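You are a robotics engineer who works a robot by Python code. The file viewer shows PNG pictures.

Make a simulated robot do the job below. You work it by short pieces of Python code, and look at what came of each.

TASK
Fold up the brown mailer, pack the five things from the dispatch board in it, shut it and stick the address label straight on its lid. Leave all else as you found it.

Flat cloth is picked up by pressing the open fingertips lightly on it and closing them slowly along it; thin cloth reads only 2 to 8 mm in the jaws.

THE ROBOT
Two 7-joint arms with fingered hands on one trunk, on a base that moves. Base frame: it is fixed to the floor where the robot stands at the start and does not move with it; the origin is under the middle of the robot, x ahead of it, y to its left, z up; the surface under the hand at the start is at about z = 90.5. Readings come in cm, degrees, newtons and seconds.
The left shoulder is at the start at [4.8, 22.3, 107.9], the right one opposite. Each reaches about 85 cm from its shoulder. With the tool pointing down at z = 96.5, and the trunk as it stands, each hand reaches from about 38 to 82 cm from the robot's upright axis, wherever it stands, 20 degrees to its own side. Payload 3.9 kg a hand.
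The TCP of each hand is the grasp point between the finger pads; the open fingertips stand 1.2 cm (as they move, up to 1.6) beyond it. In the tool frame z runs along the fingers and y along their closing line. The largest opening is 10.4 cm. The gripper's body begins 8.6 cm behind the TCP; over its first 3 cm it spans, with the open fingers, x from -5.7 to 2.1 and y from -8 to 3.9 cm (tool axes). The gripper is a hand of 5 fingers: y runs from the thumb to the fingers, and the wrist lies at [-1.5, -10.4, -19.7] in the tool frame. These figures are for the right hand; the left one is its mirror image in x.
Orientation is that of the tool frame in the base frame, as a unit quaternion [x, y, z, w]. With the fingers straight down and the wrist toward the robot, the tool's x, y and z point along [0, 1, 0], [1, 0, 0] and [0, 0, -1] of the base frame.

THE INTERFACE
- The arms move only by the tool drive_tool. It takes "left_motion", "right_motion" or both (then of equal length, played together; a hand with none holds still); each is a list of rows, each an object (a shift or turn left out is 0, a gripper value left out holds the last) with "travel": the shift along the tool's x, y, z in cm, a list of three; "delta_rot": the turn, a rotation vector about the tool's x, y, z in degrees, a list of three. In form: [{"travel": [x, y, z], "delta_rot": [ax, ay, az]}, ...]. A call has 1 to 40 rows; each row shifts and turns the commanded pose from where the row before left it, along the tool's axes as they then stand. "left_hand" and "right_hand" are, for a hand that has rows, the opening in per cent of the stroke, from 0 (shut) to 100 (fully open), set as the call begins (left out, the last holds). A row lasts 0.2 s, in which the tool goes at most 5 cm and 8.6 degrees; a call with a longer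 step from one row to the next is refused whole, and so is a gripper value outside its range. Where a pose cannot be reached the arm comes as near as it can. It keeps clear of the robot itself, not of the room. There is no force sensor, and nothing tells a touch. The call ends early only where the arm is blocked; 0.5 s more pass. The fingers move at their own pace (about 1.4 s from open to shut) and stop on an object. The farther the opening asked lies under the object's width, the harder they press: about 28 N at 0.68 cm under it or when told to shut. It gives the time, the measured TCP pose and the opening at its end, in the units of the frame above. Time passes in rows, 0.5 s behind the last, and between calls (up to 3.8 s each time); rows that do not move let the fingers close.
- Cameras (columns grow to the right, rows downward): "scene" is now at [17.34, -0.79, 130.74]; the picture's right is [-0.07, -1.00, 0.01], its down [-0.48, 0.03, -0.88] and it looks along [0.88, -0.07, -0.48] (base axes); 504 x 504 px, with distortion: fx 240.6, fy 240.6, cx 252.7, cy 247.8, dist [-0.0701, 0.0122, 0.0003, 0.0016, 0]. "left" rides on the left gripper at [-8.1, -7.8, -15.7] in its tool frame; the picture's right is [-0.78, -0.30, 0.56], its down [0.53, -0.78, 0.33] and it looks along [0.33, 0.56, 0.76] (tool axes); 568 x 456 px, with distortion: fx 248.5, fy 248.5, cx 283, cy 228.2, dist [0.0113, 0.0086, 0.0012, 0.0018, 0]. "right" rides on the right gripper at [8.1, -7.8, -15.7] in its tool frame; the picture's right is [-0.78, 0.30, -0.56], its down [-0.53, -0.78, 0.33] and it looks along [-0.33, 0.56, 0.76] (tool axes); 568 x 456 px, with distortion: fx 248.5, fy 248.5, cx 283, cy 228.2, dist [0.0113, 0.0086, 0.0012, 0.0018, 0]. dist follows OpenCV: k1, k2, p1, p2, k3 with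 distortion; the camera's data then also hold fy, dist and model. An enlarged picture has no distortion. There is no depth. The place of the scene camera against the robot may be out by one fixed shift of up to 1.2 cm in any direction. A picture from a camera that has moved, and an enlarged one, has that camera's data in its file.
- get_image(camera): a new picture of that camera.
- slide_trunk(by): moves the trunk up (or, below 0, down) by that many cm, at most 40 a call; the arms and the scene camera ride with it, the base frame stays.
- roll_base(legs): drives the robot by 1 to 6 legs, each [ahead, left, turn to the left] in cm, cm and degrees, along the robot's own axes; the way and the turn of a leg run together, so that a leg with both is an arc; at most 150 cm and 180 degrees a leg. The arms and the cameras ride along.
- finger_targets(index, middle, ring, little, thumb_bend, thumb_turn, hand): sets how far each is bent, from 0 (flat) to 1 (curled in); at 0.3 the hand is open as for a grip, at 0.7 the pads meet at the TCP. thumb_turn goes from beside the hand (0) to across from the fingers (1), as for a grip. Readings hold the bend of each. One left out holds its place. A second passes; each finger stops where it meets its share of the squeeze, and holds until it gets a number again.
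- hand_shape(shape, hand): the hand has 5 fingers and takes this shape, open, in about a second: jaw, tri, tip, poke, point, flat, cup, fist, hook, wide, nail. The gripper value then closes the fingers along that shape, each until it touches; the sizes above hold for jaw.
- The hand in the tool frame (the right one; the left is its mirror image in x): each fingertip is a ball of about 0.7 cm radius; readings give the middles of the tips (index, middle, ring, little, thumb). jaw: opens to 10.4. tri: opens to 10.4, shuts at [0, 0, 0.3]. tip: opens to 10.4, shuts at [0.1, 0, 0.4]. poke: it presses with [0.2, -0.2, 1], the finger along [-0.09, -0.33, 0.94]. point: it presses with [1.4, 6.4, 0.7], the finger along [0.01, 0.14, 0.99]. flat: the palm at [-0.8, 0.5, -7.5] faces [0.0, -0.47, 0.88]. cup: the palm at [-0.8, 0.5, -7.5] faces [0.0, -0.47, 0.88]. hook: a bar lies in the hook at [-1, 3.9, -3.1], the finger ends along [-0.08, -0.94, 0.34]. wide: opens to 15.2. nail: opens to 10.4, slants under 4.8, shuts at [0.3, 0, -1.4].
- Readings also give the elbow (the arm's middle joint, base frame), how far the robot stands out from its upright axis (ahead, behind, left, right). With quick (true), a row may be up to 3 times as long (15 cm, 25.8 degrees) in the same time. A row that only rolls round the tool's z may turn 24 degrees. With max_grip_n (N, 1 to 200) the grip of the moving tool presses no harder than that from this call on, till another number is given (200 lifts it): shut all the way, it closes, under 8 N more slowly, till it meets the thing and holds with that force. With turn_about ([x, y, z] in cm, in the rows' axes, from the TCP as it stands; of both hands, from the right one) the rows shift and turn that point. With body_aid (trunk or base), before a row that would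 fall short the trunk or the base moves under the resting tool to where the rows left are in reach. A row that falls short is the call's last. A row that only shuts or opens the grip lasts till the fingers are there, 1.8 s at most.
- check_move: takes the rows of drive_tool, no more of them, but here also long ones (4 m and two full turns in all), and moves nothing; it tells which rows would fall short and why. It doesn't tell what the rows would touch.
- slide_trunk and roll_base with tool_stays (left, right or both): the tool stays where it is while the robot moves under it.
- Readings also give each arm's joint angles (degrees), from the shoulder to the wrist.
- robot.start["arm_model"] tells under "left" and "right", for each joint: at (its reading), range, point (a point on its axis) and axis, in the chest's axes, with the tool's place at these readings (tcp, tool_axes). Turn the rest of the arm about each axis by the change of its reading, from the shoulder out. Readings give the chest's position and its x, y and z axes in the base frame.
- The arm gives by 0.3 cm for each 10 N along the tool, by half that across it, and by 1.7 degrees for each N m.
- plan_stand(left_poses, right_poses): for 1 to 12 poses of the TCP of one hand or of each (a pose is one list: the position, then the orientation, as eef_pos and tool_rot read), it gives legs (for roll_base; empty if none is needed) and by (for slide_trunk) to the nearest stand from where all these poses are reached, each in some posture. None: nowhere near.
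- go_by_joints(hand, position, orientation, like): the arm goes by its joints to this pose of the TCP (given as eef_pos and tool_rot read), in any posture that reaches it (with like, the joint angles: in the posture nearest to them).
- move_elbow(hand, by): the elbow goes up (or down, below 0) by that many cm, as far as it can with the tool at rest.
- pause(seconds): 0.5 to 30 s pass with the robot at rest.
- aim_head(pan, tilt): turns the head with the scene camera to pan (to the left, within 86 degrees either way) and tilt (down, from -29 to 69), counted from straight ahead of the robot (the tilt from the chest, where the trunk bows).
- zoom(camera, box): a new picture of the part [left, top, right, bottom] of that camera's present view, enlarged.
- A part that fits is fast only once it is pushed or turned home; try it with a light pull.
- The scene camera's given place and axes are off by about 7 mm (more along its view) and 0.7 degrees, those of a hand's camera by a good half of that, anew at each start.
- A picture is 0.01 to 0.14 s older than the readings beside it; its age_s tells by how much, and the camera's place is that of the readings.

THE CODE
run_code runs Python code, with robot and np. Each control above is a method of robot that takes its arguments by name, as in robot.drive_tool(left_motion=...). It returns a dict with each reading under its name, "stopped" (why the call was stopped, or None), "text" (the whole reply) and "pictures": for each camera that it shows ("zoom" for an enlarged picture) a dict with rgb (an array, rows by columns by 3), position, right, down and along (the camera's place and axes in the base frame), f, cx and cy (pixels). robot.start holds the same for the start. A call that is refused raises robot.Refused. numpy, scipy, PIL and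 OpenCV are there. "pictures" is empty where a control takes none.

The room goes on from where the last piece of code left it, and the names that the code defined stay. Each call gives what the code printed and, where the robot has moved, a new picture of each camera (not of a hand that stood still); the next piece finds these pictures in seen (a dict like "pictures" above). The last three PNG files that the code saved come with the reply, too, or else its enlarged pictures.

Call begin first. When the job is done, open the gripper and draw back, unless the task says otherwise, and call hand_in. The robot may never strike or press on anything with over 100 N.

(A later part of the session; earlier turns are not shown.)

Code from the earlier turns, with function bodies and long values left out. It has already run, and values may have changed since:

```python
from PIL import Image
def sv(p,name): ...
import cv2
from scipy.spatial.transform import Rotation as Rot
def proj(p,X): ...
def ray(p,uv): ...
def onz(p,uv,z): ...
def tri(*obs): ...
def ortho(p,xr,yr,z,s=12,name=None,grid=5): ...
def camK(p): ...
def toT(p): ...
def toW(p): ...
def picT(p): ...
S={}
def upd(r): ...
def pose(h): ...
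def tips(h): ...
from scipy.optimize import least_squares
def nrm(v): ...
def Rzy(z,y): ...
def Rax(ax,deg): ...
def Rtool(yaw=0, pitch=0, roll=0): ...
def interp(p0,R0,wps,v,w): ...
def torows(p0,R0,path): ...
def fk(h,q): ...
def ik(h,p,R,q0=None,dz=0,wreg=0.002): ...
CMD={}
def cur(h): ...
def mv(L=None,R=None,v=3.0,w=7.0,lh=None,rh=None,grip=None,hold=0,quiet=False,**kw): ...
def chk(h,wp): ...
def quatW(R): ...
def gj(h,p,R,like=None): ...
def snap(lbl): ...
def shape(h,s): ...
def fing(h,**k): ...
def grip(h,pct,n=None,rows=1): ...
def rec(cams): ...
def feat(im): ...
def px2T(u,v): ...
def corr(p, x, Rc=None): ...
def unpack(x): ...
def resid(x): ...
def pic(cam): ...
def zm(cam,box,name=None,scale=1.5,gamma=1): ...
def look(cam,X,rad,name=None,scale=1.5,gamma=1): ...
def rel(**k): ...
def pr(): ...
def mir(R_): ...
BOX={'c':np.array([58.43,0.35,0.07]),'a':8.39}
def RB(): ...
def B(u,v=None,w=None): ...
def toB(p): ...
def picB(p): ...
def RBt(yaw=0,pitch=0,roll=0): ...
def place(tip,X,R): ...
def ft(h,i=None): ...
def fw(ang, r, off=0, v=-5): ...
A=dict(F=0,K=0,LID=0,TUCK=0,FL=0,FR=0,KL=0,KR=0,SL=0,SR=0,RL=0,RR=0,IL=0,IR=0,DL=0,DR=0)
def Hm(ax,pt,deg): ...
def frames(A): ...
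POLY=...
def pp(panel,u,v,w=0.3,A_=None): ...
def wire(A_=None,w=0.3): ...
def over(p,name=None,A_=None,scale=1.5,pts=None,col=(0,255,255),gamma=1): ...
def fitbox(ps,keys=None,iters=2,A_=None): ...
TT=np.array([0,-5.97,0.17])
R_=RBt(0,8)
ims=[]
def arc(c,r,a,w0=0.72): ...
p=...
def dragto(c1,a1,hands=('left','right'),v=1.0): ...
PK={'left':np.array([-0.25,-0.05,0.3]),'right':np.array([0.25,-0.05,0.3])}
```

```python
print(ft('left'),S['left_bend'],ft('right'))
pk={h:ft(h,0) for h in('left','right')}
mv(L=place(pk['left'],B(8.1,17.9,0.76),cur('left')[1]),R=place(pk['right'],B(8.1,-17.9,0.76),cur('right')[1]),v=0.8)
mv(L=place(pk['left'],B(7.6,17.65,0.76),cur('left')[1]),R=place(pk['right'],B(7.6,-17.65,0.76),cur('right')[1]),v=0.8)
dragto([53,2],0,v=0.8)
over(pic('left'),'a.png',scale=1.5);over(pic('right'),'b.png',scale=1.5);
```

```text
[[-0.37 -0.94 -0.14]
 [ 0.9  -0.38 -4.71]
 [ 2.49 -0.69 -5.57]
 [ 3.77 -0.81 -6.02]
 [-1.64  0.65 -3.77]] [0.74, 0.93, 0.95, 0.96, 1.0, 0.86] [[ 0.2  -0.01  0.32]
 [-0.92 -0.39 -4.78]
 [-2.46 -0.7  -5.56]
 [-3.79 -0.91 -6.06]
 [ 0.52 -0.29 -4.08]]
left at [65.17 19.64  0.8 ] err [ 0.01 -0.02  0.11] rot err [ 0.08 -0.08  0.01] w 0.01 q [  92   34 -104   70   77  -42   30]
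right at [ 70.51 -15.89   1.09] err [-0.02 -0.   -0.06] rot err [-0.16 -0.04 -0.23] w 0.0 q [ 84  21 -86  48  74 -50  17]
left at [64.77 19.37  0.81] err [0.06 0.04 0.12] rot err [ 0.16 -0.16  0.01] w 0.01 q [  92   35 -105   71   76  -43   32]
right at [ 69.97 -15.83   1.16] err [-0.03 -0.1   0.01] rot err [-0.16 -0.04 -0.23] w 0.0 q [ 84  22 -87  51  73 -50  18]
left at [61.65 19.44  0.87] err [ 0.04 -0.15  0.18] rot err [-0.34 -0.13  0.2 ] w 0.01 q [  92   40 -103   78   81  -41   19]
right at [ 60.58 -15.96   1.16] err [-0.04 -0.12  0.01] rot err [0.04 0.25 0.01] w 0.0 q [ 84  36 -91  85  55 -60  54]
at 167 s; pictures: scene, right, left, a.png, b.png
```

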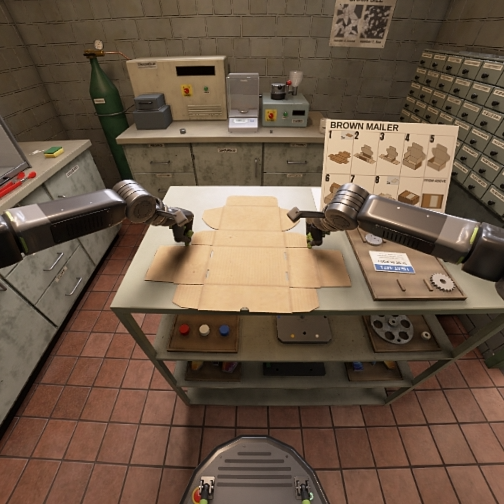

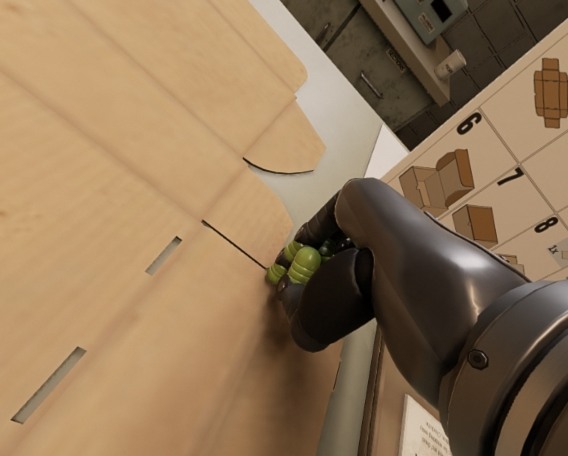

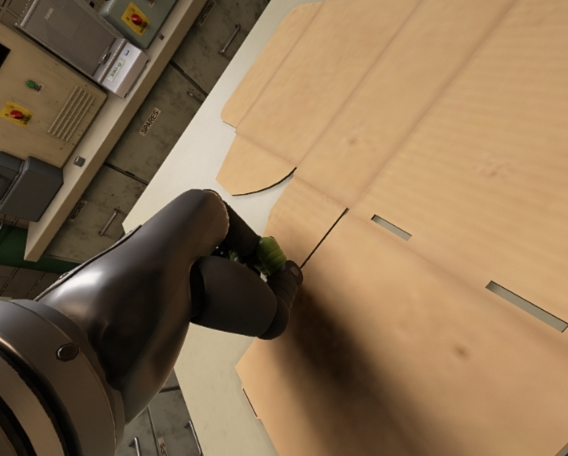

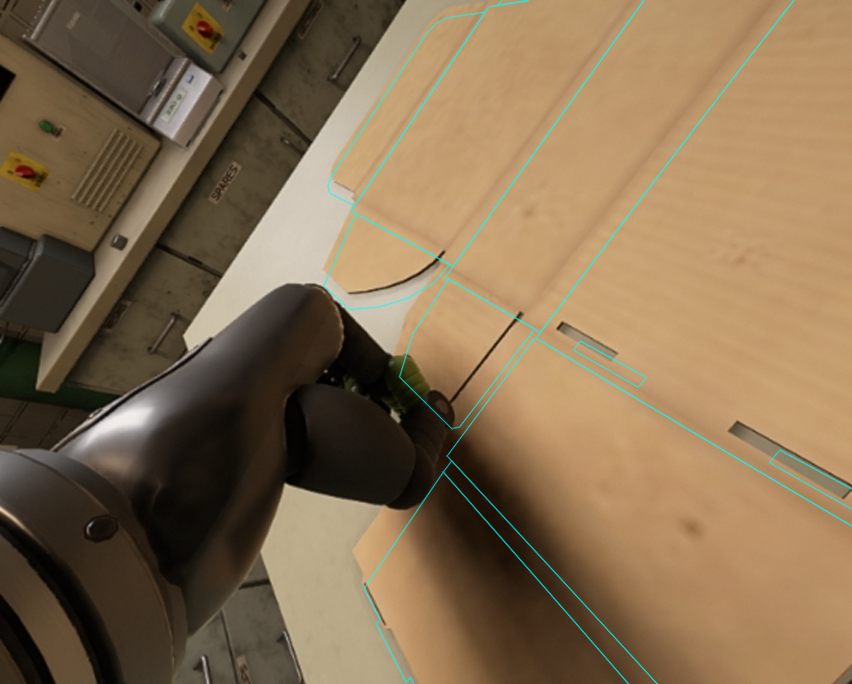

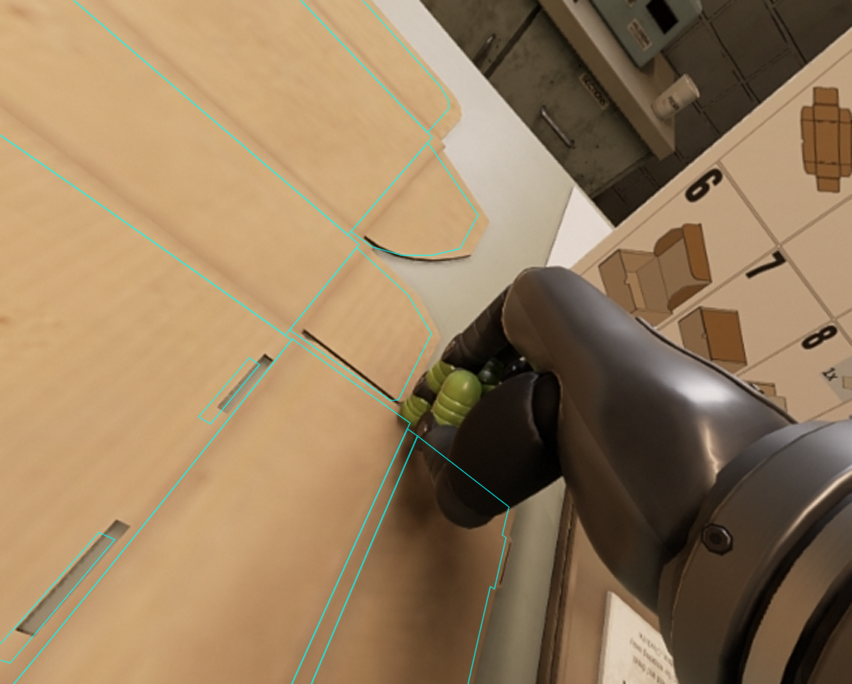

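```python
mv(L=(cur('left')[0]+[0,0,5],None))
shape('left','tip'); grip('left',60); shape('left','poke'); upd(robot.pause(seconds=1)); print(ft('left'))
def fit(obs,free,sig=None):
    # obs: (picture, pixel, panel, (u,v,w)); free: names among x,y,a and the hinge angles
    def setp(x):
        for k,val in zip(free,x):
            if k=='x':BOX['c'][0]=val
            elif k=='y':BOX['c'][1]=val
            elif k=='z':BOX['c'][2]=val
            elif k=='a':BOX['a']=val
            else:A[k]=val
    x0=[BOX['c'][0] if k=='x' else BOX['c'][1] if k=='y' else BOX['c'][2] if k=='z' else BOX['a'] if k=='a' else A[k] for k in free]
    def f(x):
        setp(x); o=[]
        for p,uv,pan,X in obs:
            W=pp(pan,*X); o.append((proj(p,W)-uv)*np.linalg.norm(W-p['position'])/p['f'])
        return np.concatenate(o)
    s=least_squares(f,x0); setp(s.x); print(dict(zip(free,np.round(s.x,2))),'res cm',np.round(np.linalg.norm(s.fun.reshape(-1,2),axis=1),2))
def findslots(p,rng=2.0,s=20):
    im=ortho(picB(p),(-9,9),(-14,14),0.25,s,grid=0); f=feat(im); out=[]
    for u0 in(-3.62,3.62):
        for v0 in(10.19,-10.19):
            t=np.ones((int(4.4*s)|1,int(1.5*s)|1),np.float32); cy,cx=t.shape[0]//2,t.shape[1]//2
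            t[cy-int(1.45*s):cy+int(1.45*s)+1,cx-int(.22*s):cx+int(.22*s)+1]=0
            r0,c0=int((9-u0)*s),int((14-v0)*s); m=int(rng*s)
            sub=f[max(0,r0-cy-m):r0+cy+m+1,max(0,c0-cx-m):c0+cx+m+1]
            res=cv2.matchTemplate(sub,t,cv2.TM_CCOEFF_NORMED); _,mx,_,loc=cv2.minMaxLoc(res)
            if mx>0.6:
                u=9-(max(0,r0-cy-m)+loc[1]+cy)/s; v=14-(max(0,c0-cx-m)+loc[0]+cx)/s
                out.append((p,proj(p,B(u,v,0.25)),'BASE',(u0,v0,0.25)))
    return out
def refit(cams=('left','right','scene'),rng=2.0):
    obs=[]
    for c in cams:
        o=findslots(look(c,B(0,0,0),16) if c=='scene' else pic(c),rng); print(c,len(o),end='; '); obs+=o
    if len(obs)>=2: fit(obs,['x','y','a'])
refit()
```

```text
left at [61.61 19.51  5.68] err [ 0.   -0.08 -0.01] rot err [-0.24  0.1   0.2 ] w 0.01 q [  98   41 -103   80   85  -46   18]
[[-0.28 -0.01  0.35]
 [ 0.88 -0.29 -4.68]
 [ 2.47 -0.77 -5.5 ]
 [ 3.73 -0.87 -6.13]
 [-0.61 -0.28 -4.06]]
left 3; right 2; scene 4; {'x': np.float64(53.64), 'y': np.float64(1.28), 'a': np.float64(-3.35)} res cm [0.41 0.63 1.91 1.94 0.95 0.47 0.69 0.67 0.9 ]
at 173 s; pictures: scene, left, 263_zoom.png
```

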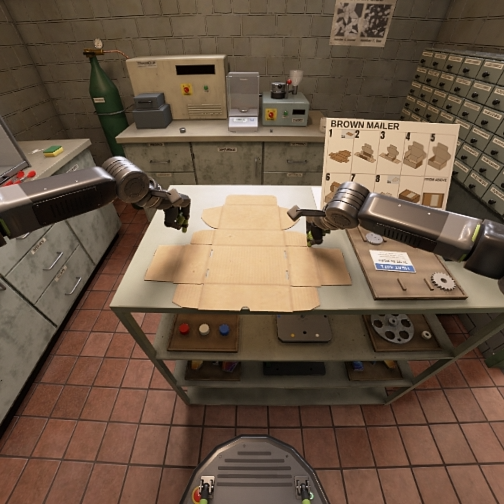

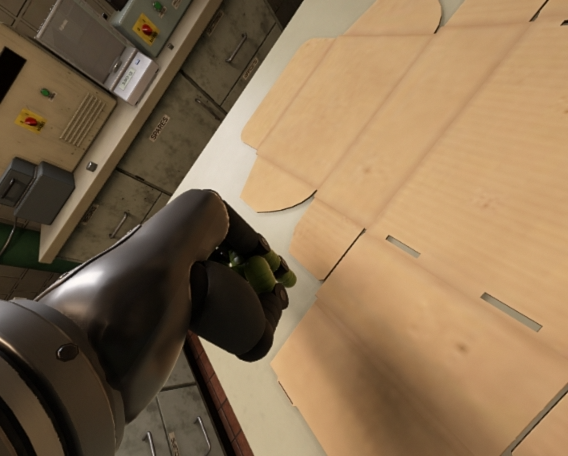

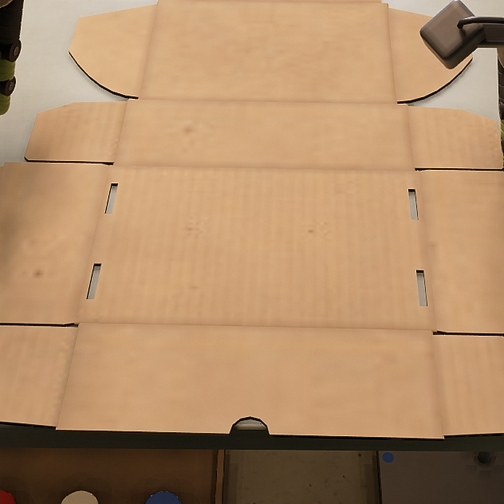

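```python
def findslots(p,rng=1.6,s=20):
    raw=ortho(picB(p),(-9,9),(-14,14),0.25,s,grid=0); f=feat(raw); out=[]
    for u0 in(-3.62,3.62):
        for v0 in(10.19,-10.19):
            t=np.ones((int(4.4*s)|1,int(1.5*s)|1),np.float32); cy,cx=t.shape[0]//2,t.shape[1]//2
            t[cy-int(1.45*s):cy+int(1.45*s)+1,cx-int(.22*s):cx+int(.22*s)+1]=0
            r0,c0=int((9-u0)*s),int((14-v0)*s); m=int(rng*s)
            ra,ca=max(0,r0-cy-m),max(0,c0-cx-m)
            sub=f[ra:r0+cy+m+1,ca:c0+cx+m+1]
            res=cv2.matchTemplate(sub,t,cv2.TM_CCOEFF_NORMED); _,mx,_,loc=cv2.minMaxLoc(res)
            win=sub[loc[1]:loc[1]+t.shape[0],loc[0]:loc[0]+t.shape[1]]
            if mx>0.6 and win[t>0].mean()>0.6:
                u=9-(ra+loc[1]+cy)/s; v=14-(ca+loc[0]+cx)/s
                out.append((p,proj(p,B(u,v,0.25)),'BASE',(u0,v0,0.25)))
    return out
BOX['c'][:2]=[53.9,1.6]; BOX['a']=-1.5
refit()
over(pic('left'),'a.png',scale=1.5);
```

```text
left 2; right 2; scene 4; {'x': np.float64(54.02), 'y': np.float64(1.75), 'a': np.float64(-0.64)} res cm [0.05 0.12 0.3  0.27 0.07 0.18 0.01 0.14]
at 173 s; pictures: a.png
```

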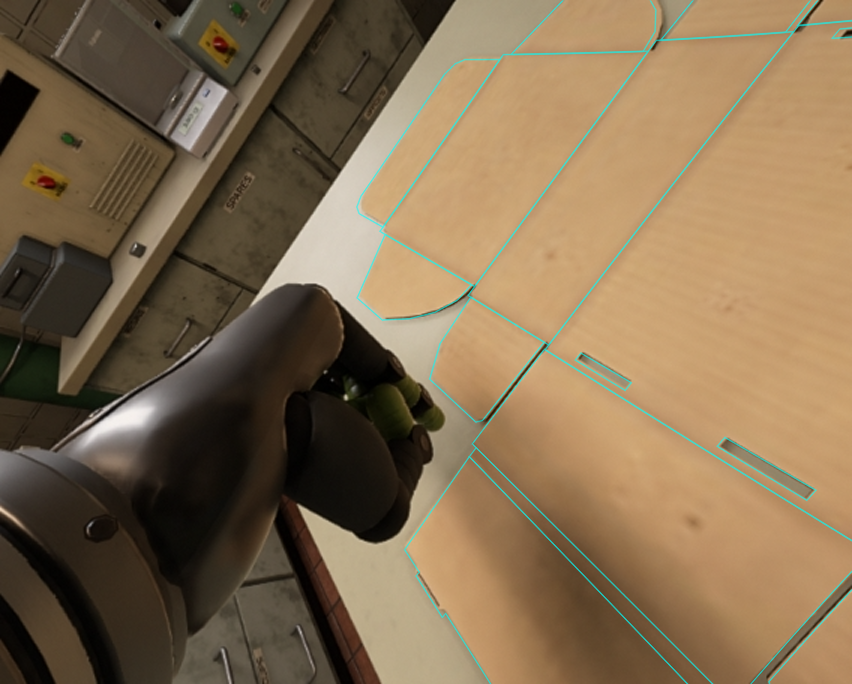

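```python
print(toB(tips('right')),ft('right',0))
X_=tips('right')[0]
over(look('right',X_,2.5),'a.png',pts=[X_],scale=1.3); over(look('scene',X_,5),'b.png',pts=[X_],scale=1.3);
```

```text
[[  6.84 -17.3    0.92]
 [  6.47 -18.46   5.94]
 [  6.31 -20.03   6.72]
 [  6.24 -21.37   7.22]
 [  6.42 -17.02   5.24]] [0.2  0.12 0.24]
at 173 s; pictures: a.png, b.png
```

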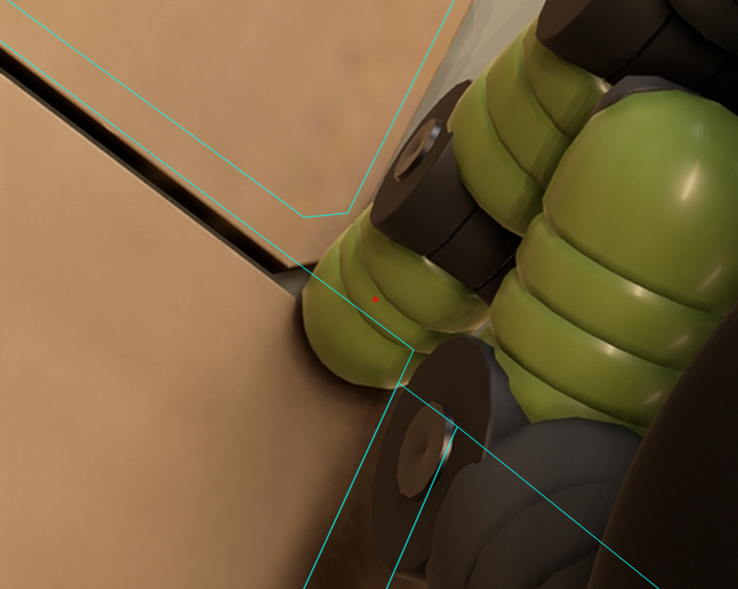

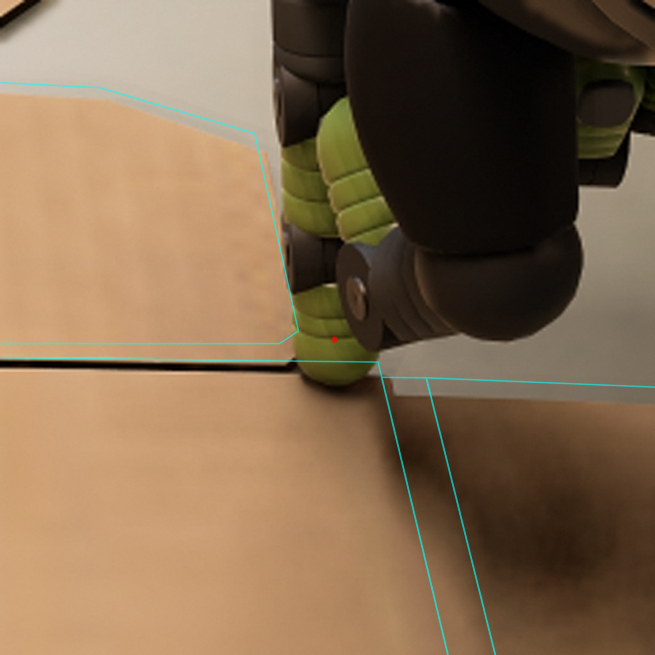

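```python
BOX['c'][:2]=[53.85,1.7]; BOX['a']=-1.4
pk={'left':np.array([-0.25,0,0.32]),'right':np.array([0.22,0,0.32])}
mv(R=(cur('right')[0]+[0,0,1.5],None))
Rl,Rr=RBt(-15),RBt(10)
mv(L=place(pk['left'],B(8.3,18,2.5),Rl),R=place(pk['right'],B(8.3,-18,2.5),Rr))
mv(L=place(pk['left'],B(8.3,18,0.62),Rl),R=place(pk['right'],B(8.3,-18,0.62),Rr),v=0.6)
mv(L=place(pk['left'],B(7.55,17.7,0.62),Rl),R=place(pk['right'],B(7.55,-17.7,0.62),Rr),v=0.6)
dragto([43,2],0,v=0.6)
print(toB(tips('left')[0]),toB(tips('right')[0]))
mv(L=(cur('left')[0]+[0.5,0,4],None),R=(cur('right')[0]+[0.5,0,4],None),v=1.5)
over(look('scene',B(0,0,0),30),'a.png',scale=2);
```

```text
right at [ 60.53 -15.81   2.67] err [-0.09  0.04  0.02] rot err [0.04 0.25 0.01] w 0.0 q [ 87  36 -91  86  57 -61  54]
left at [62.67 19.62  2.76] err [ 0.01 -0.11 -0.13] rot err [ 0.24 -0.08 -0.05] w 0.02 q [  96   39 -106   79   76  -45   33]
right at [ 61.54 -16.74   2.87] err [-0.2  -0.02 -0.02] rot err [-0.03  0.16  0.07] w 0.0 q [ 87  37 -90  83  60 -58  47]
left at [62.64 19.68  1.09] err [-0.02 -0.05  0.08] rot err [ 0.24 -0.25 -0.05] w 0.02 q [  94   38 -106   78   74  -43   33]
right at [ 61.82 -16.75   0.95] err [ 0.08 -0.03 -0.06] rot err [ 0.06  0.1  -0.01] w 0.0 q [ 85  36 -91  82  58 -56  47]
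left at [61.99 19.52  1.14] err [0.09 0.07 0.13] rot err [ 0.24 -0.41 -0.05] w 0.02 q [  94   39 -106   80   72  -43   35]
right at [ 60.89 -16.34   1.09] err [-0.1   0.06  0.08] rot err [ 0.06  0.1  -0.01] w 0.0 q [ 84  37 -91  84  57 -57  49]
left at [50.67 19.86  1.07] err [ 0.05 -0.08  0.06] rot err [ 0.08 -0.08 -0.01] w 0.02 q [  94   53 -107  109   55  -50   56]
right at [ 50.33 -15.91   1.13] err [-0.26  0.01  0.12] rot err [ 0.04 -0.16 -0.35] w 0.0 q [ 83  47 -92 110  48 -64  64]
[ 7.62 17.64  0.71] [  7.46 -17.74   0.64]
left at [51.13 19.98  4.83] err [ 0.02  0.03 -0.18] rot err [ 0.08 -0.08 -0.01] w 0.02 q [  98   53 -106  109   61  -53   53]
right at [ 50.82 -15.92   5.05] err [-0.27  0.    0.04] rot err [-0.1   0.06 -0.44] w 0.0 q [ 86  47 -90 110  53 -67  61]
at 182 s; pictures: scene, right, left, a.png
```

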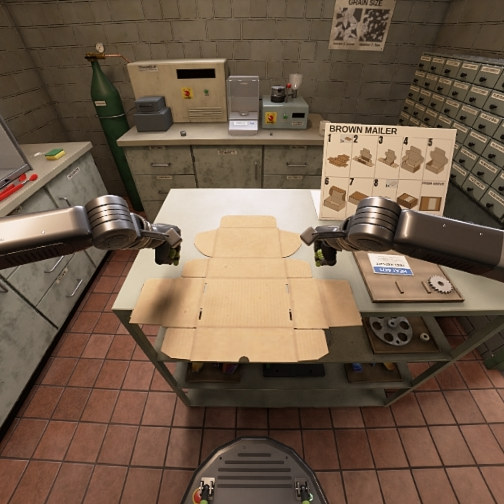

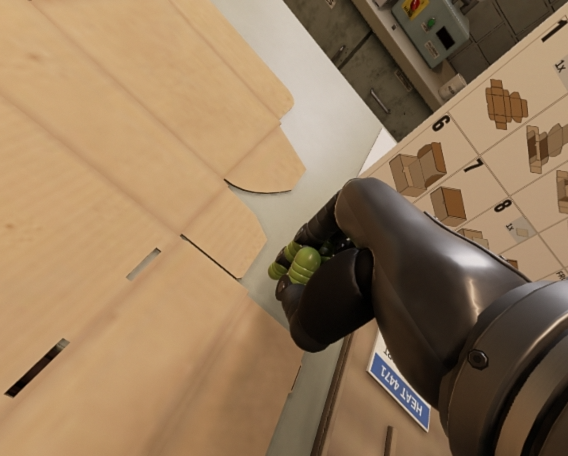

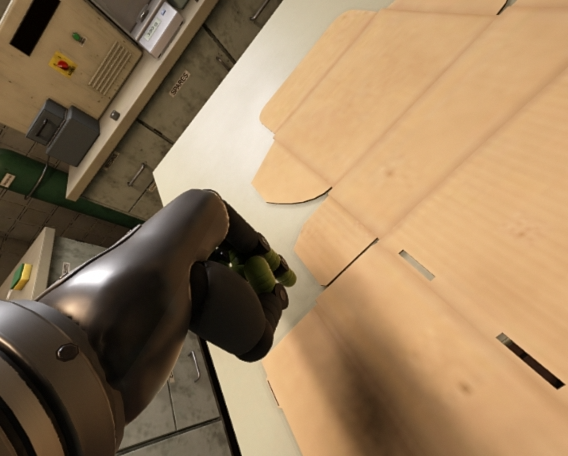

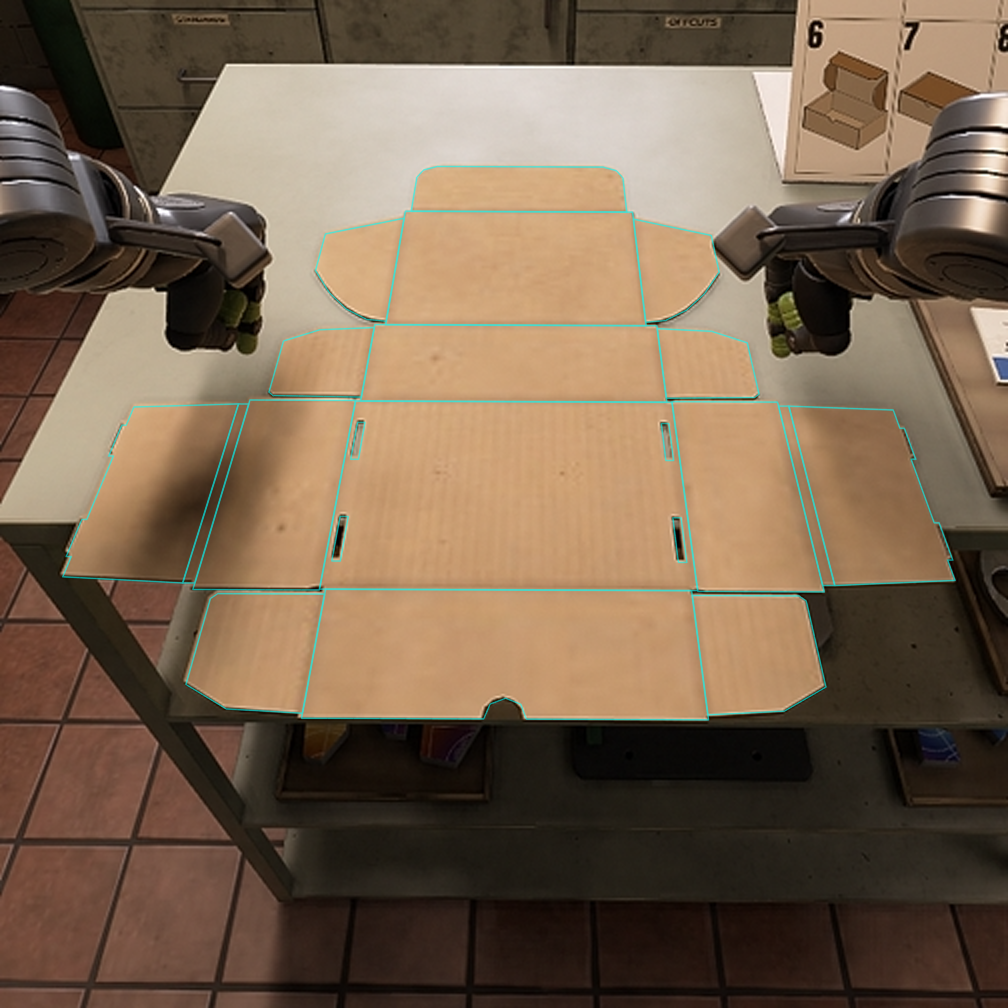

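```python
mv(L=([50,22,14],Rtool(-15)),R=([50,-17,14],Rtool(10)))
r=upd(robot.roll_base(legs=[[-14,1,0]])); CMD.clear(); print(S['robot x, y, heading'])
gj('left',[38,22,15],Rtool(-15),S['left_joint angles']); gj('right',[38,-17,15],Rtool(10),S['right_joint angles'])
MCP=np.array([[0.9,3.4,-8.7],[-1.1,3.8,-8.4],[-2.9,3.3,-8.7],[-4.6,2.5,-9.3]])
def fingerchain(m,t,L=(5.0,2.7,2.0)):
    # planar chain from knuckle m to tip t, bulging to the back of the hand
    d=t-m; D=np.linalg.norm(d); e=d/D; n=np.array([0,e[2],-e[1]]); n/=np.linalg.norm(n)
    best=None
    for k in np.radians(np.arange(0,110,3)):
        P=np.array([[0,0],[L[0],0],[L[0]+L[1]*np.cos(k),-L[1]*np.sin(k)],[L[0]+L[1]*np.cos(k)+L[2]*np.cos(1.75*k),-L[1]*np.sin(k)-L[2]*np.sin(1.75*k)]])
        err=abs(np.linalg.norm(P[3])-D)
        if best is None or err<best[0]: best=(err,P)
    P=best[1]; a=np.arctan2(P[3,1],P[3,0]); c,s=np.cos(-a),np.sin(-a); P=P@np.array([[c,s],[-s,c]]); P*=D/P[3,0]
    return [m+e*x+n*y for x,y in P]
def handmodel(h,F=None):
    F=np.array(ft(h) if F is None else F,float); sg=np.array([1 if h=='right' else -1,1,1]); F=F*sg; caps=[]
    for i in range(4):
        ch=fingerchain(MCP[i],F[i],(5.0,2.7,2.0) if i<3 else (4.2,2.2,1.9))
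        caps+=[('f%d'%i,ch[0],ch[1],0.95,0.85),('f%d'%i,ch[1],ch[2],0.85,0.75),('t%d'%i,ch[2],ch[3],0.75,0.72)]
    cm=np.array([0.2,-3.1,-10.8]); t=F[4]; d=t-cm; D=np.linalg.norm(d); e=d/D
    n=np.array([0,-1.,0])-e*(-e[1]); n/=np.linalg.norm(n); b=np.sqrt(max(0,11.65**2-D**2))*0.4
    j1=cm+e*D*0.46+n*b*0.7; j2=cm+e*D*(0.77+0.05*b)+n*b*0.9
    caps+=[('th',cm,j1,1.9,1.3),('th',j1,j2,1.1,0.9),('t4',j2,t,0.9,0.78)]
    for x in(0.6,-1.6,-3.9): caps.append(('palm',np.array([x*0.8-0.3,-4.3,-12.2]),np.array([x,2.6,-8.9]),2.0,1.5))
    W=np.array([-1.5,-10.4,-19.7]); cam=np.array([8.1,-7.8,-15.7])
    caps+=[('wrist',W,np.array([-1.5,-6.2,-14.1]),4.3,3.2),('wrist',W,W+[0,-3.1,-4.1],4.3,4.6),('cam',cam,cam+[0.5,-1,-1.3],2.2,2.2),('cam',np.array([1.5,-8,-16.5]),cam,1,1)]
    P=[];Rr=[];N=[]
    for nme,a,b,r0,r1 in caps:
        k=max(2,int(np.linalg.norm(b-a)/0.6)+1)
        for s in np.linspace(0,1,k): P.append((a+(b-a)*s)*sg);Rr.append(r0+(r1-r0)*s);N.append(nme)
    return np.array(P),np.array(Rr),np.array(N)
def polydist(P2,poly):
    poly=np.array(poly,float); a=poly; b=np.roll(poly,-1,0); ab=b-a
    t=np.clip(((P2[:,None]-a)*ab).sum(2)/(ab*ab).sum(1),0,1); d=np.linalg.norm(P2[:,None]-(a+t[...,None]*ab),axis=2).min(1)
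    x,y=P2[:,0:1],P2[:,1:2]
    cr=((a[:,1]>y)!=(b[:,1]>y))&(x<(b[:,0]-a[:,0])*(y-a[:,1])/(b[:,1]-a[:,1]+1e-12)+a[:,0])
    return np.where(cr.sum(1)%2==1,0,d)
def boxdist(P,lo,hi):
    d=np.maximum(np.maximum(np.array(lo)-P,P-np.array(hi)),0); o=np.linalg.norm(d,axis=1)
    return np.where(o>0,o,-np.minimum(P-np.array(lo),np.array(hi)-P).min(1))
OBST={'table':([40.3,-68.3,-3],[95.5,33.7,0.07]),'tray':([42.3,-49.5,0],[72,-27.3,1.6]),'card':([75,-62.5,0],[95,-21.5,28]),'disp':([54,-66.5,0],[72,-51.5,8])}
def clear(h,p,R,A_=None,other=None,F=None,thr=0.6,HM=None):
    P,Rr,N=HM or handmodel(h,F); W=p+P@R.T; out={}
    T=frames({**A,**(A_ or {})}); Pb=toB(W)
    def add(k,d):
        for nme in np.unique(N[d<thr]): out[k+':'+nme]=round(float(d[N==nme].min()),1)
    for k,poly in POLY.items():
        Q=(Pb-T[k][:3,3])@T[k][:3,:3]; add(k,np.hypot(polydist(Q[:,:2],poly),np.maximum(np.abs(Q[:,2]-0.15)-0.15,0))-Rr)
    for k,(lo,hi) in OBST.items(): add(k,boxdist(W,lo,hi)-Rr)
    oh='left' if h=='right' else 'right'
    if other is not False:
        p2,R2=other or cur(oh); P2,Rr2,N2=handmodel(oh); D=np.linalg.norm(W[:,None]-(p2+P2@R2.T),axis=2)-Rr[:,None]-Rr2
        i,j=np.unravel_index(D.argmin(),D.shape)
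        if D[i,j]<2.5: out['HAND:'+N[i]+'-'+N2[j]]=round(float(D[i,j]),1)
    return out
def drawhand(im,p,h,scale=1):
    P,Rr,N=handmodel(h); pz,R=pose(h); W=pz+P@R.T
    for X,r_ in zip(W,Rr):
        u=proj(p,X)*scale
        if np.all(np.abs(u)<3000): cv2.circle(im,(int(u[0]),int(u[1])),int(scale*p['f']*r_/((X-p['position'])@p['along'])),(255,0,0),1)
    return im
shape('right','point'); fing('right',index=0.0); upd(robot.pause(seconds=1.5)); print(ft('right'))
mv(R=([36,-5,18],Rtool(70,10)))
upd(robot.aim_head(pan=0,tilt=40))
p=look('scene',pose('right')[0]+[0,-5,8],19); im=cv2.resize(p['rgb'],None,fx=2,fy=2); Image.fromarray(cv2.addWeighted(im,0.7,drawhand(im.copy(),p,'right',2),0.3,0)).save('a.png')
```

```text
left at [49.95 21.92 13.83] err [-0.05 -0.08 -0.17] rot err [ 0.   -0.16 -0.17] w 0.02 q [106  58 -99 111  74 -62  44]
right at [ 49.8  -17.08  13.97] err [-0.2  -0.08 -0.03] rot err [-0.06 -0.1  -0.44] w 0.0 q [ 94  50 -83 113  65 -75  56]
[1.63, 49.95, -15.5]
left [38.04 22.03 15.04] [105.  55. -95. 106.  75. -64.  41.]
right [ 38.   -16.96  15.01] [ 93.  48. -80. 107.  66. -76.  50.]
[[ 1.21  9.72 -2.38]
 [-0.92 -0.71 -5.72]
 [-2.43 -0.97 -6.18]
 [-3.78 -0.96 -6.58]
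 [ 1.94  3.13 -2.52]]
right at [35.99 -4.98 18.07] err [-0.01  0.02  0.07] rot err [ 0.23  0.05 -0.  ] w 5.08 q [ 86  39 -70  95 100 -62 -17]
at 195 s; pictures: scene, right, left, a.png
```

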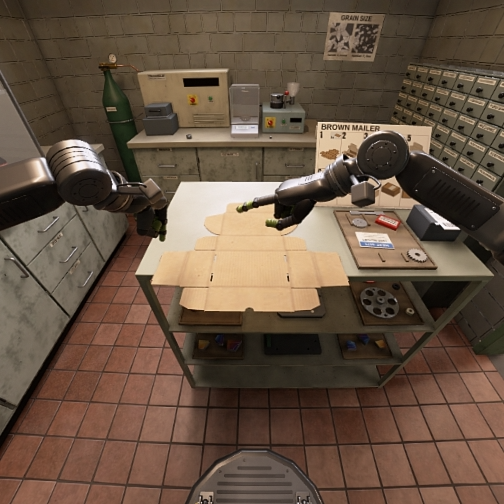

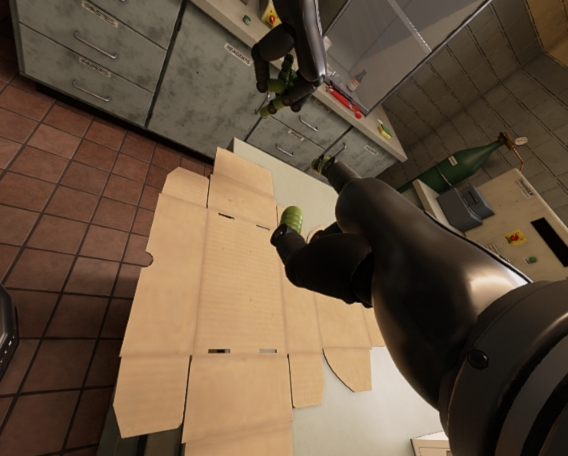

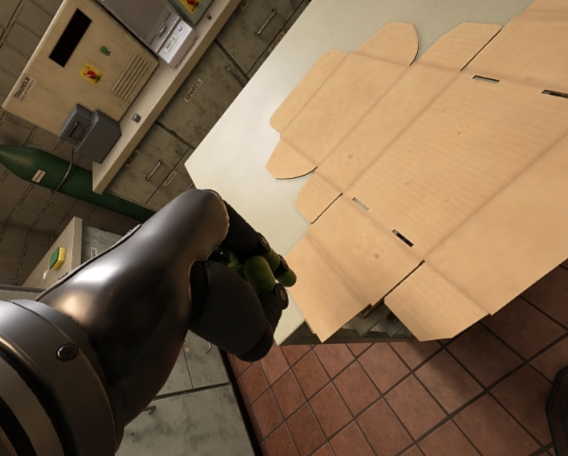

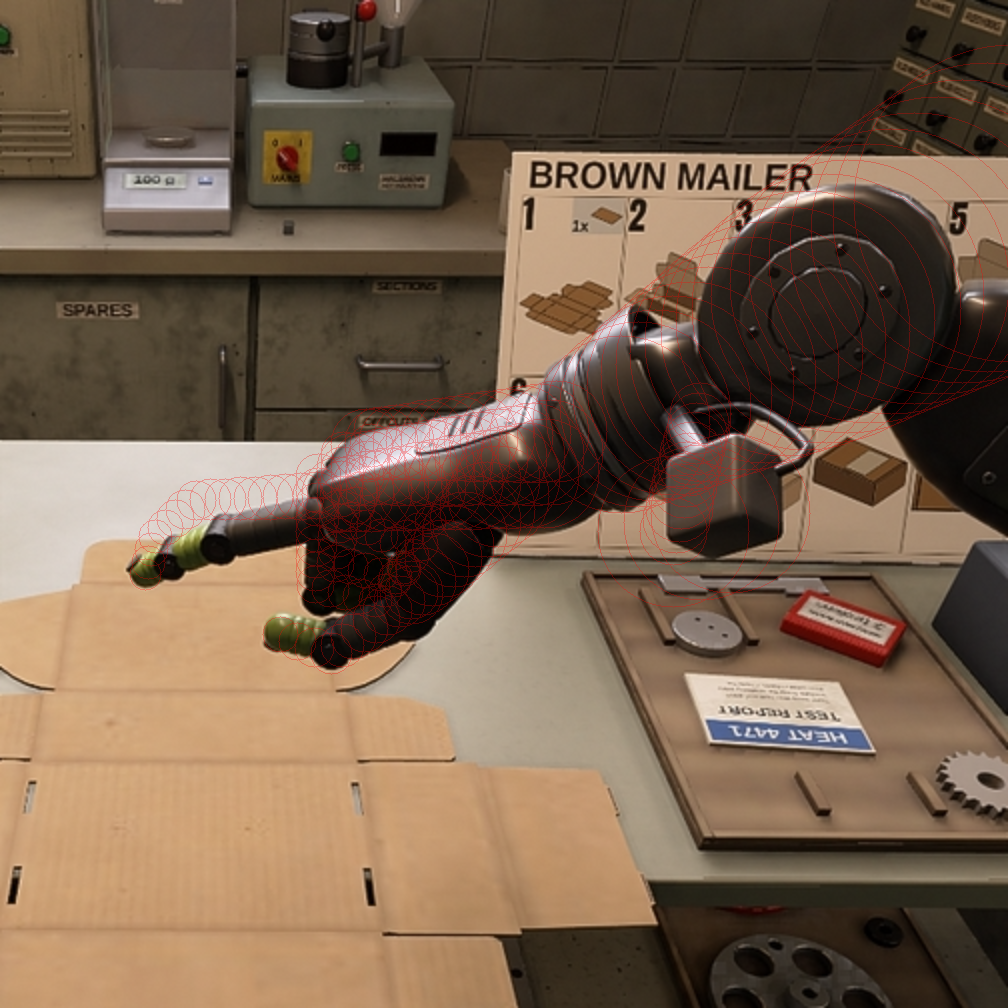

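```python
MCP=np.array([[0.9,3.0,-8.7],[-1.1,3.4,-8.4],[-2.9,2.9,-8.7],[-4.6,2.2,-9.3]])
IX={'right':np.array([1.15,9.7,-2.38]),'left':np.array([-1.15,9.7,-2.38])}
def ikpath(h,wps,q0=None,verbose=True):
    q=np.array(S[h+'_joint angles'] if q0 is None else q0,float); worst=0; Q=[]
    for p,R in wps:
        q,e=ik(h,np.asarray(p,float),R,q); worst=max(worst,e); Q.append(q)
    Q=np.array(Q)
    if verbose: print(h,'ik worst',round(worst,2),'qmin',Q.min(0).round(),'qmax',Q.max(0).round())
    return Q,worst
shape('left','jaw'); grip('left',55); print(ft('left'))
Lhold=(B(2.5,5.5,1.15),RBt(-75))
def Fpose(a,v=-4,r=5.8): return place(IX['right'],pp('F',-6.9-r,v,-0.75,{'F':a}),RBt(40,72-0.6*max(a,0)))
for a in (-8,0,30,60,90,120,140):
    p,R=Fpose(a); print(a,p,clear('right',p,R,{'F':max(a,0)},other=Lhold),clear('left',*Lhold,{'F':max(a,0)},other=False))
ikpath('right',[Fpose(a) for a in(90,60,30,0,-8,0,30,60,90,120,140)]); ikpath('left',[Lhold])
```

```text
[[-0.63  3.55  0.36]
 [ 1.14  3.51  0.38]
 [ 2.71  3.62 -0.06]
 [ 4.21  3.83 -1.22]
 [ 0.01 -3.53  0.32]]
-8 [ 30.66  -3.35 -11.44] {} {'BASE:t0': -0.2, 'BASE:t1': -0.3, 'BASE:t2': 0.2, 'BASE:t4': -0.3, 'K:t2': 0.6, 'table:t0': 0.1, 'table:t1': 0.0, 'table:t2': 0.5, 'table:t4': 0.0}
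0 [ 30.48  -3.35 -10.64] {'F:f0': 0.0, 'F:t0': 0.0} {'BASE:t0': -0.2, 'BASE:t1': -0.3, 'BASE:t2': 0.2, 'BASE:t4': -0.3, 'K:t2': 0.6, 'table:t0': 0.1, 'table:t1': 0.0, 'table:t2': 0.5, 'table:t4': 0.0}
30 [28.47 -5.31 -6.91] {'F:f0': 0.2, 'F:t0': 0.1} {'BASE:t0': -0.2, 'BASE:t1': -0.3, 'BASE:t2': 0.2, 'BASE:t4': -0.3, 'K:t2': 0.6, 'table:t0': 0.1, 'table:t1': 0.0, 'table:t2': 0.5, 'table:t4': 0.0}
60 [28.22 -7.03 -2.83] {'F:f0': 0.5, 'F:t0': 0.1} {'BASE:t0': -0.2, 'BASE:t1': -0.3, 'BASE:t2': 0.2, 'BASE:t4': -0.3, 'K:t2': 0.6, 'table:t0': 0.1, 'table:t1': 0.0, 'table:t2': 0.5, 'table:t4': 0.0}
90 [29.44 -8.34  0.76] {'F:t0': 0.1} {'BASE:t0': -0.2, 'BASE:t1': -0.3, 'BASE:t2': 0.2, 'BASE:t4': -0.3, 'K:t2': 0.6, 'table:t0': 0.1, 'table:t1': 0.0, 'table:t2': 0.5, 'table:t4': 0.0}
120 [31.53 -9.12  3.31] {'F:t0': 0.1} {'BASE:t0': -0.2, 'BASE:t1': -0.3, 'BASE:t2': 0.2, 'BASE:t4': -0.3, 'K:t2': 0.6, 'table:t0': 0.1, 'table:t1': 0.0, 'table:t2': 0.5, 'table:t4': 0.0}
140 [33.06 -9.3   4.33] {'F:t0': 0.1} {'BASE:t0': -0.2, 'BASE:t1': -0.3, 'BASE:t2': 0.2, 'BASE:t4': -0.3, 'K:t2': 0.6, 'table:t0': 0.1, 'table:t1': 0.0, 'table:t2': 0.5, 'table:t4': 0.0}
right ik worst 0.0 qmin [ -0.  20. -55.  77.   5. -92.  14.] qmax [ 58.  50. -35. 124.  57.  42.  29.]
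left ik worst 0.0 qmin [ 78.  22. -77.  57. 102. -62. -48.] qmax [ 78.  22. -77.  57. 102. -62. -48.]
at 198 s; pictures: scene, left
```

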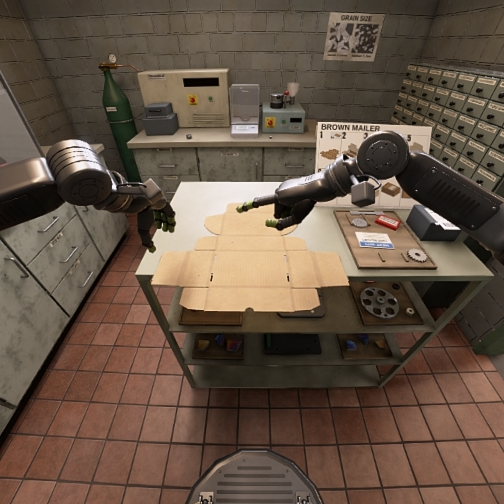

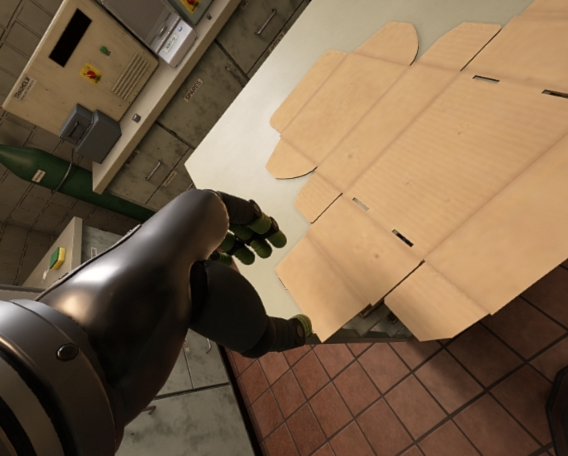

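```python
def pathclear(h,wps,A_=None,thr=0.5,other=None,F=None,start=None):
    if isinstance(wps,tuple): wps=[wps]
    p0,R0=start or cur(h); W=[];Rl=R0
    for p,R in wps: Rl=Rl if R is None else R; W.append((np.asarray(p,float),Rl))
    out={}; HM=handmodel(h,F)
    for p,R in interp(p0,R0,W,1.5,6):
        for k,d in clear(h,p,R,A_,other,thr=thr,HM=HM).items(): out[k]=min(out.get(k,9),d)
    return out
def go(h,wps,allow=(),lim=0.15,**k):
    o=pathclear(h,wps); bad={a:b for a,b in o.items() if (b<lim or(a.startswith('HAND') and b<0.8)) and not any(a.startswith(x) for x in allow)}
    if bad: raise RuntimeError('clearance %s %s'%(h,bad))
    if o: print('  near:',o)
    return mv(**{'L' if h=='left' else 'R':wps},**k)
p,R=Fpose(-10)
go('right',[([24,-10,12],RBt(40,30)),(p+[-5,-3,8],RBt(40,60)),(p+[-5,-3,0],R),(p,R)])
go('left',[(Lhold[0]+[0,3,7],Lhold[1]),(Lhold[0]+[0,0,2],Lhold[1])])
mv(L=Lhold,v=0.6)
over(pic('left'),'a.png',pts=tips('right'));
```

```text
right at [24.14 -9.88 12.18] err [-6.58 -6.53 23.81] rot err [-27.43  32.12   0.45] w 5.08 q [ 59  68 -66 144  32 -42  51]
left at [45.59  7.52  2.91] err [ 0.09  0.02 -0.31] rot err [-0.06  0.22 -0.06] w 5.7 q [ 85  23 -87  59 111 -60 -47]
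left at [45.61  7.52  1.47] err [0.11 0.02 0.25] rot err [-0.25  0.05 -0.06] w 5.7 q [ 83  23 -86  58 110 -59 -48]
at 204 s; pictures: scene, right, left, a.png
```

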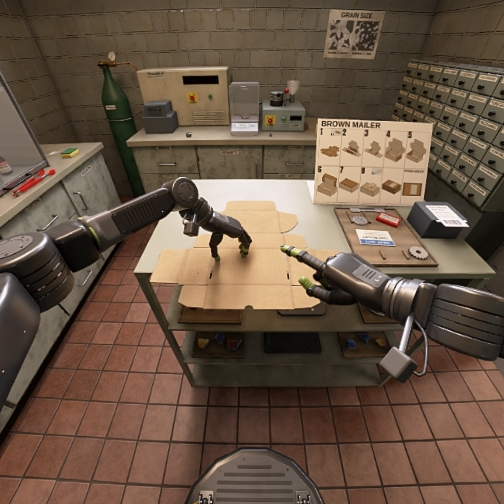

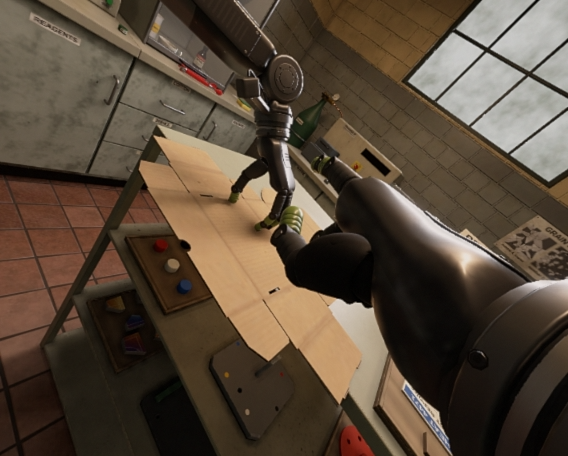

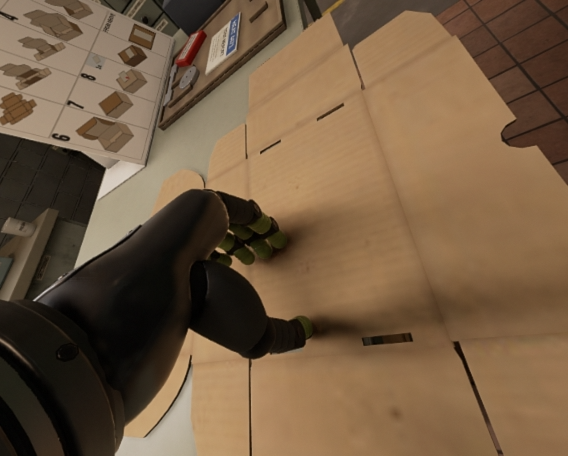

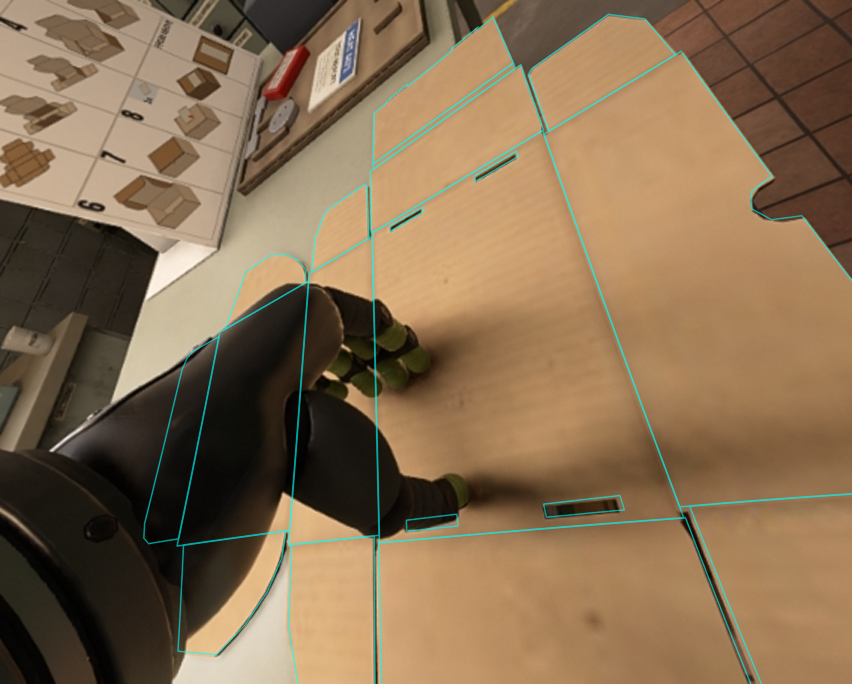

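```python
class Short(Exception): pass
def mv(L=None,R=None,v=3.0,w=7.0,lh=None,rh=None,grip=None,hold=0,quiet=False,check=True,**kw):
    paths={}
    for h,wp in(('left',L),('right',R)):
        if wp is None: continue
        if isinstance(wp,tuple): wp=[wp]
        pl_,Rl=cur(h); wp2=[]
        for p_,R_ in wp:
            Rl=Rl if R_ is None else R_; pl_=pl_ if p_ is None else np.asarray(p_,float); wp2.append((pl_,Rl))
        paths[h]=interp(*cur(h),wp2,v,w)
    n=max(len(p) for p in paths.values())+hold
    for h in paths: paths[h]+= [paths[h][-1]]*(n-len(paths[h]))
    r=None
    for i in range(0,n,40):
        a={h+'_motion':torows(*cur(h),paths[h][i:i+40]) for h in paths}
        if check:
            t=robot.check_move(**a)['text']
            if 'fall short' in t: raise Short('precheck (rows from %d of %d): '%(i,n)+t.split('fingertips')[0])
        a.update(kw)
        if i==0:
            if lh is not None: a['left_hand']=lh
            if rh is not None: a['right_hand']=rh
            if grip is not None: a['max_grip_n']=grip
        r=upd(robot.drive_tool(**a))
        for h in paths: CMD[h]=paths[h][min(i+40,n)-1]
        extra=[l for l in r['text'].split('\n') if any(k in l for k in('out of reach','blocked','short','backed'))]
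        if r.get('stopped') or extra:
            for h in paths: CMD.pop(h,None)
            raise Short('%s %s; at %s'%(r.get('stopped'),extra,{h:pose(h)[0] for h in paths}))
    if not quiet:
        for h in paths:
            p,Rm=pose(h); pc,Rc=paths[h][-1]
            print(h,'at',p,'err',p-pc,'rerr',round(float(np.degrees(Rot.from_matrix(Rm@Rc.T).magnitude())),1),'w',S[h+'_width'],'q',np.round(S[h+'_joint angles']).astype(int))
    return r
CMD.pop('right')
gj('right',[28,-12,10],RBt(45,35),S['right_joint angles'])
p,R=Fpose(-10)
W=[([29,-12,2],RBt(45,65)),([25,-10,-2],RBt(45,68)),(p+[-5,-3,3],R),(p+[-4,-3,0],R),(p,R)]
print(pathclear('right',W)); ikpath('right',interp(*cur('right'),[(np.array(a,float),b) for a,b in W],3,10));
```

```text
right [ 28.12 -11.95  10.08] [ 45.  70. -56. 133.  40. -24.  34.]
{}
right ik worst 0.0 qmin [ -5.  22. -40.  78.  10. -11.   9.] qmax [ 21.  64. -32. 129.  26.  43.  34.]
at 206 s; pictures: scene, right
```

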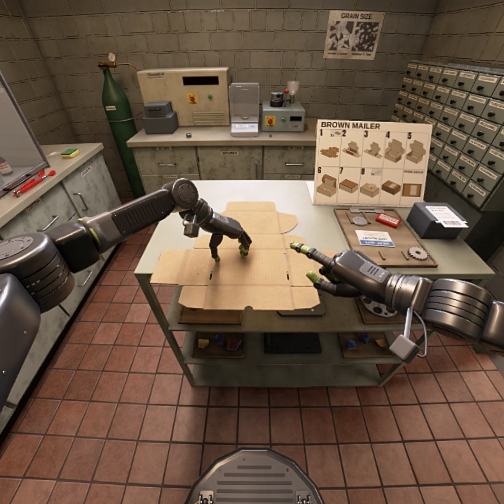

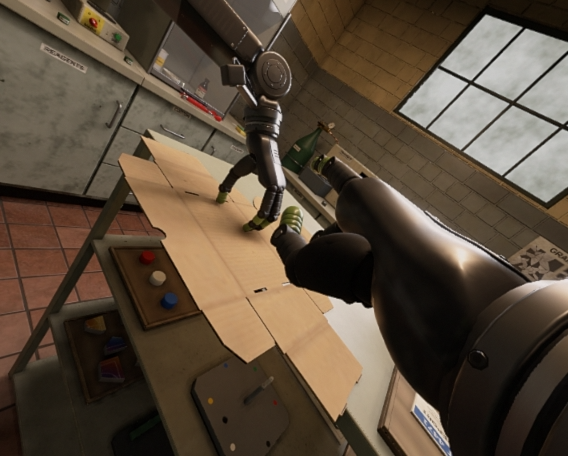

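```python
go('right',W)
mv(R=[Fpose(a) for a in range(-5,46,5)],v=1.0)
over(look('left',B(-9,-3,3),10),'a.png',{'F':45},pts=tips('right')[:1],scale=1.3)
mv(R=[Fpose(a) for a in range(40,-11,-5)],v=1.0)
over(look('left',B(-9,-3,3),10),'b.png',{'F':20},pts=tips('right')[:1],scale=1.3);
```

```text
right at [ 30.52  -3.37 -11.73] err [-0.2  -0.01 -0.1 ] rerr 0.1 w 5.08 q [  2  18 -31  79  -4  41  20]
right at [27.93 -6.37 -4.97] err [-0.2  -0.16 -0.11] rerr 0.1 w 5.02 q [  5  41 -38 118   2 -11  31]
right at [ 30.63  -3.43 -11.58] err [-0.09 -0.08  0.05] rerr 0.3 w 5.1 q [  2  18 -31  80  -4  40  20]
at 215 s; pictures: scene, right, a.png, b.png
```

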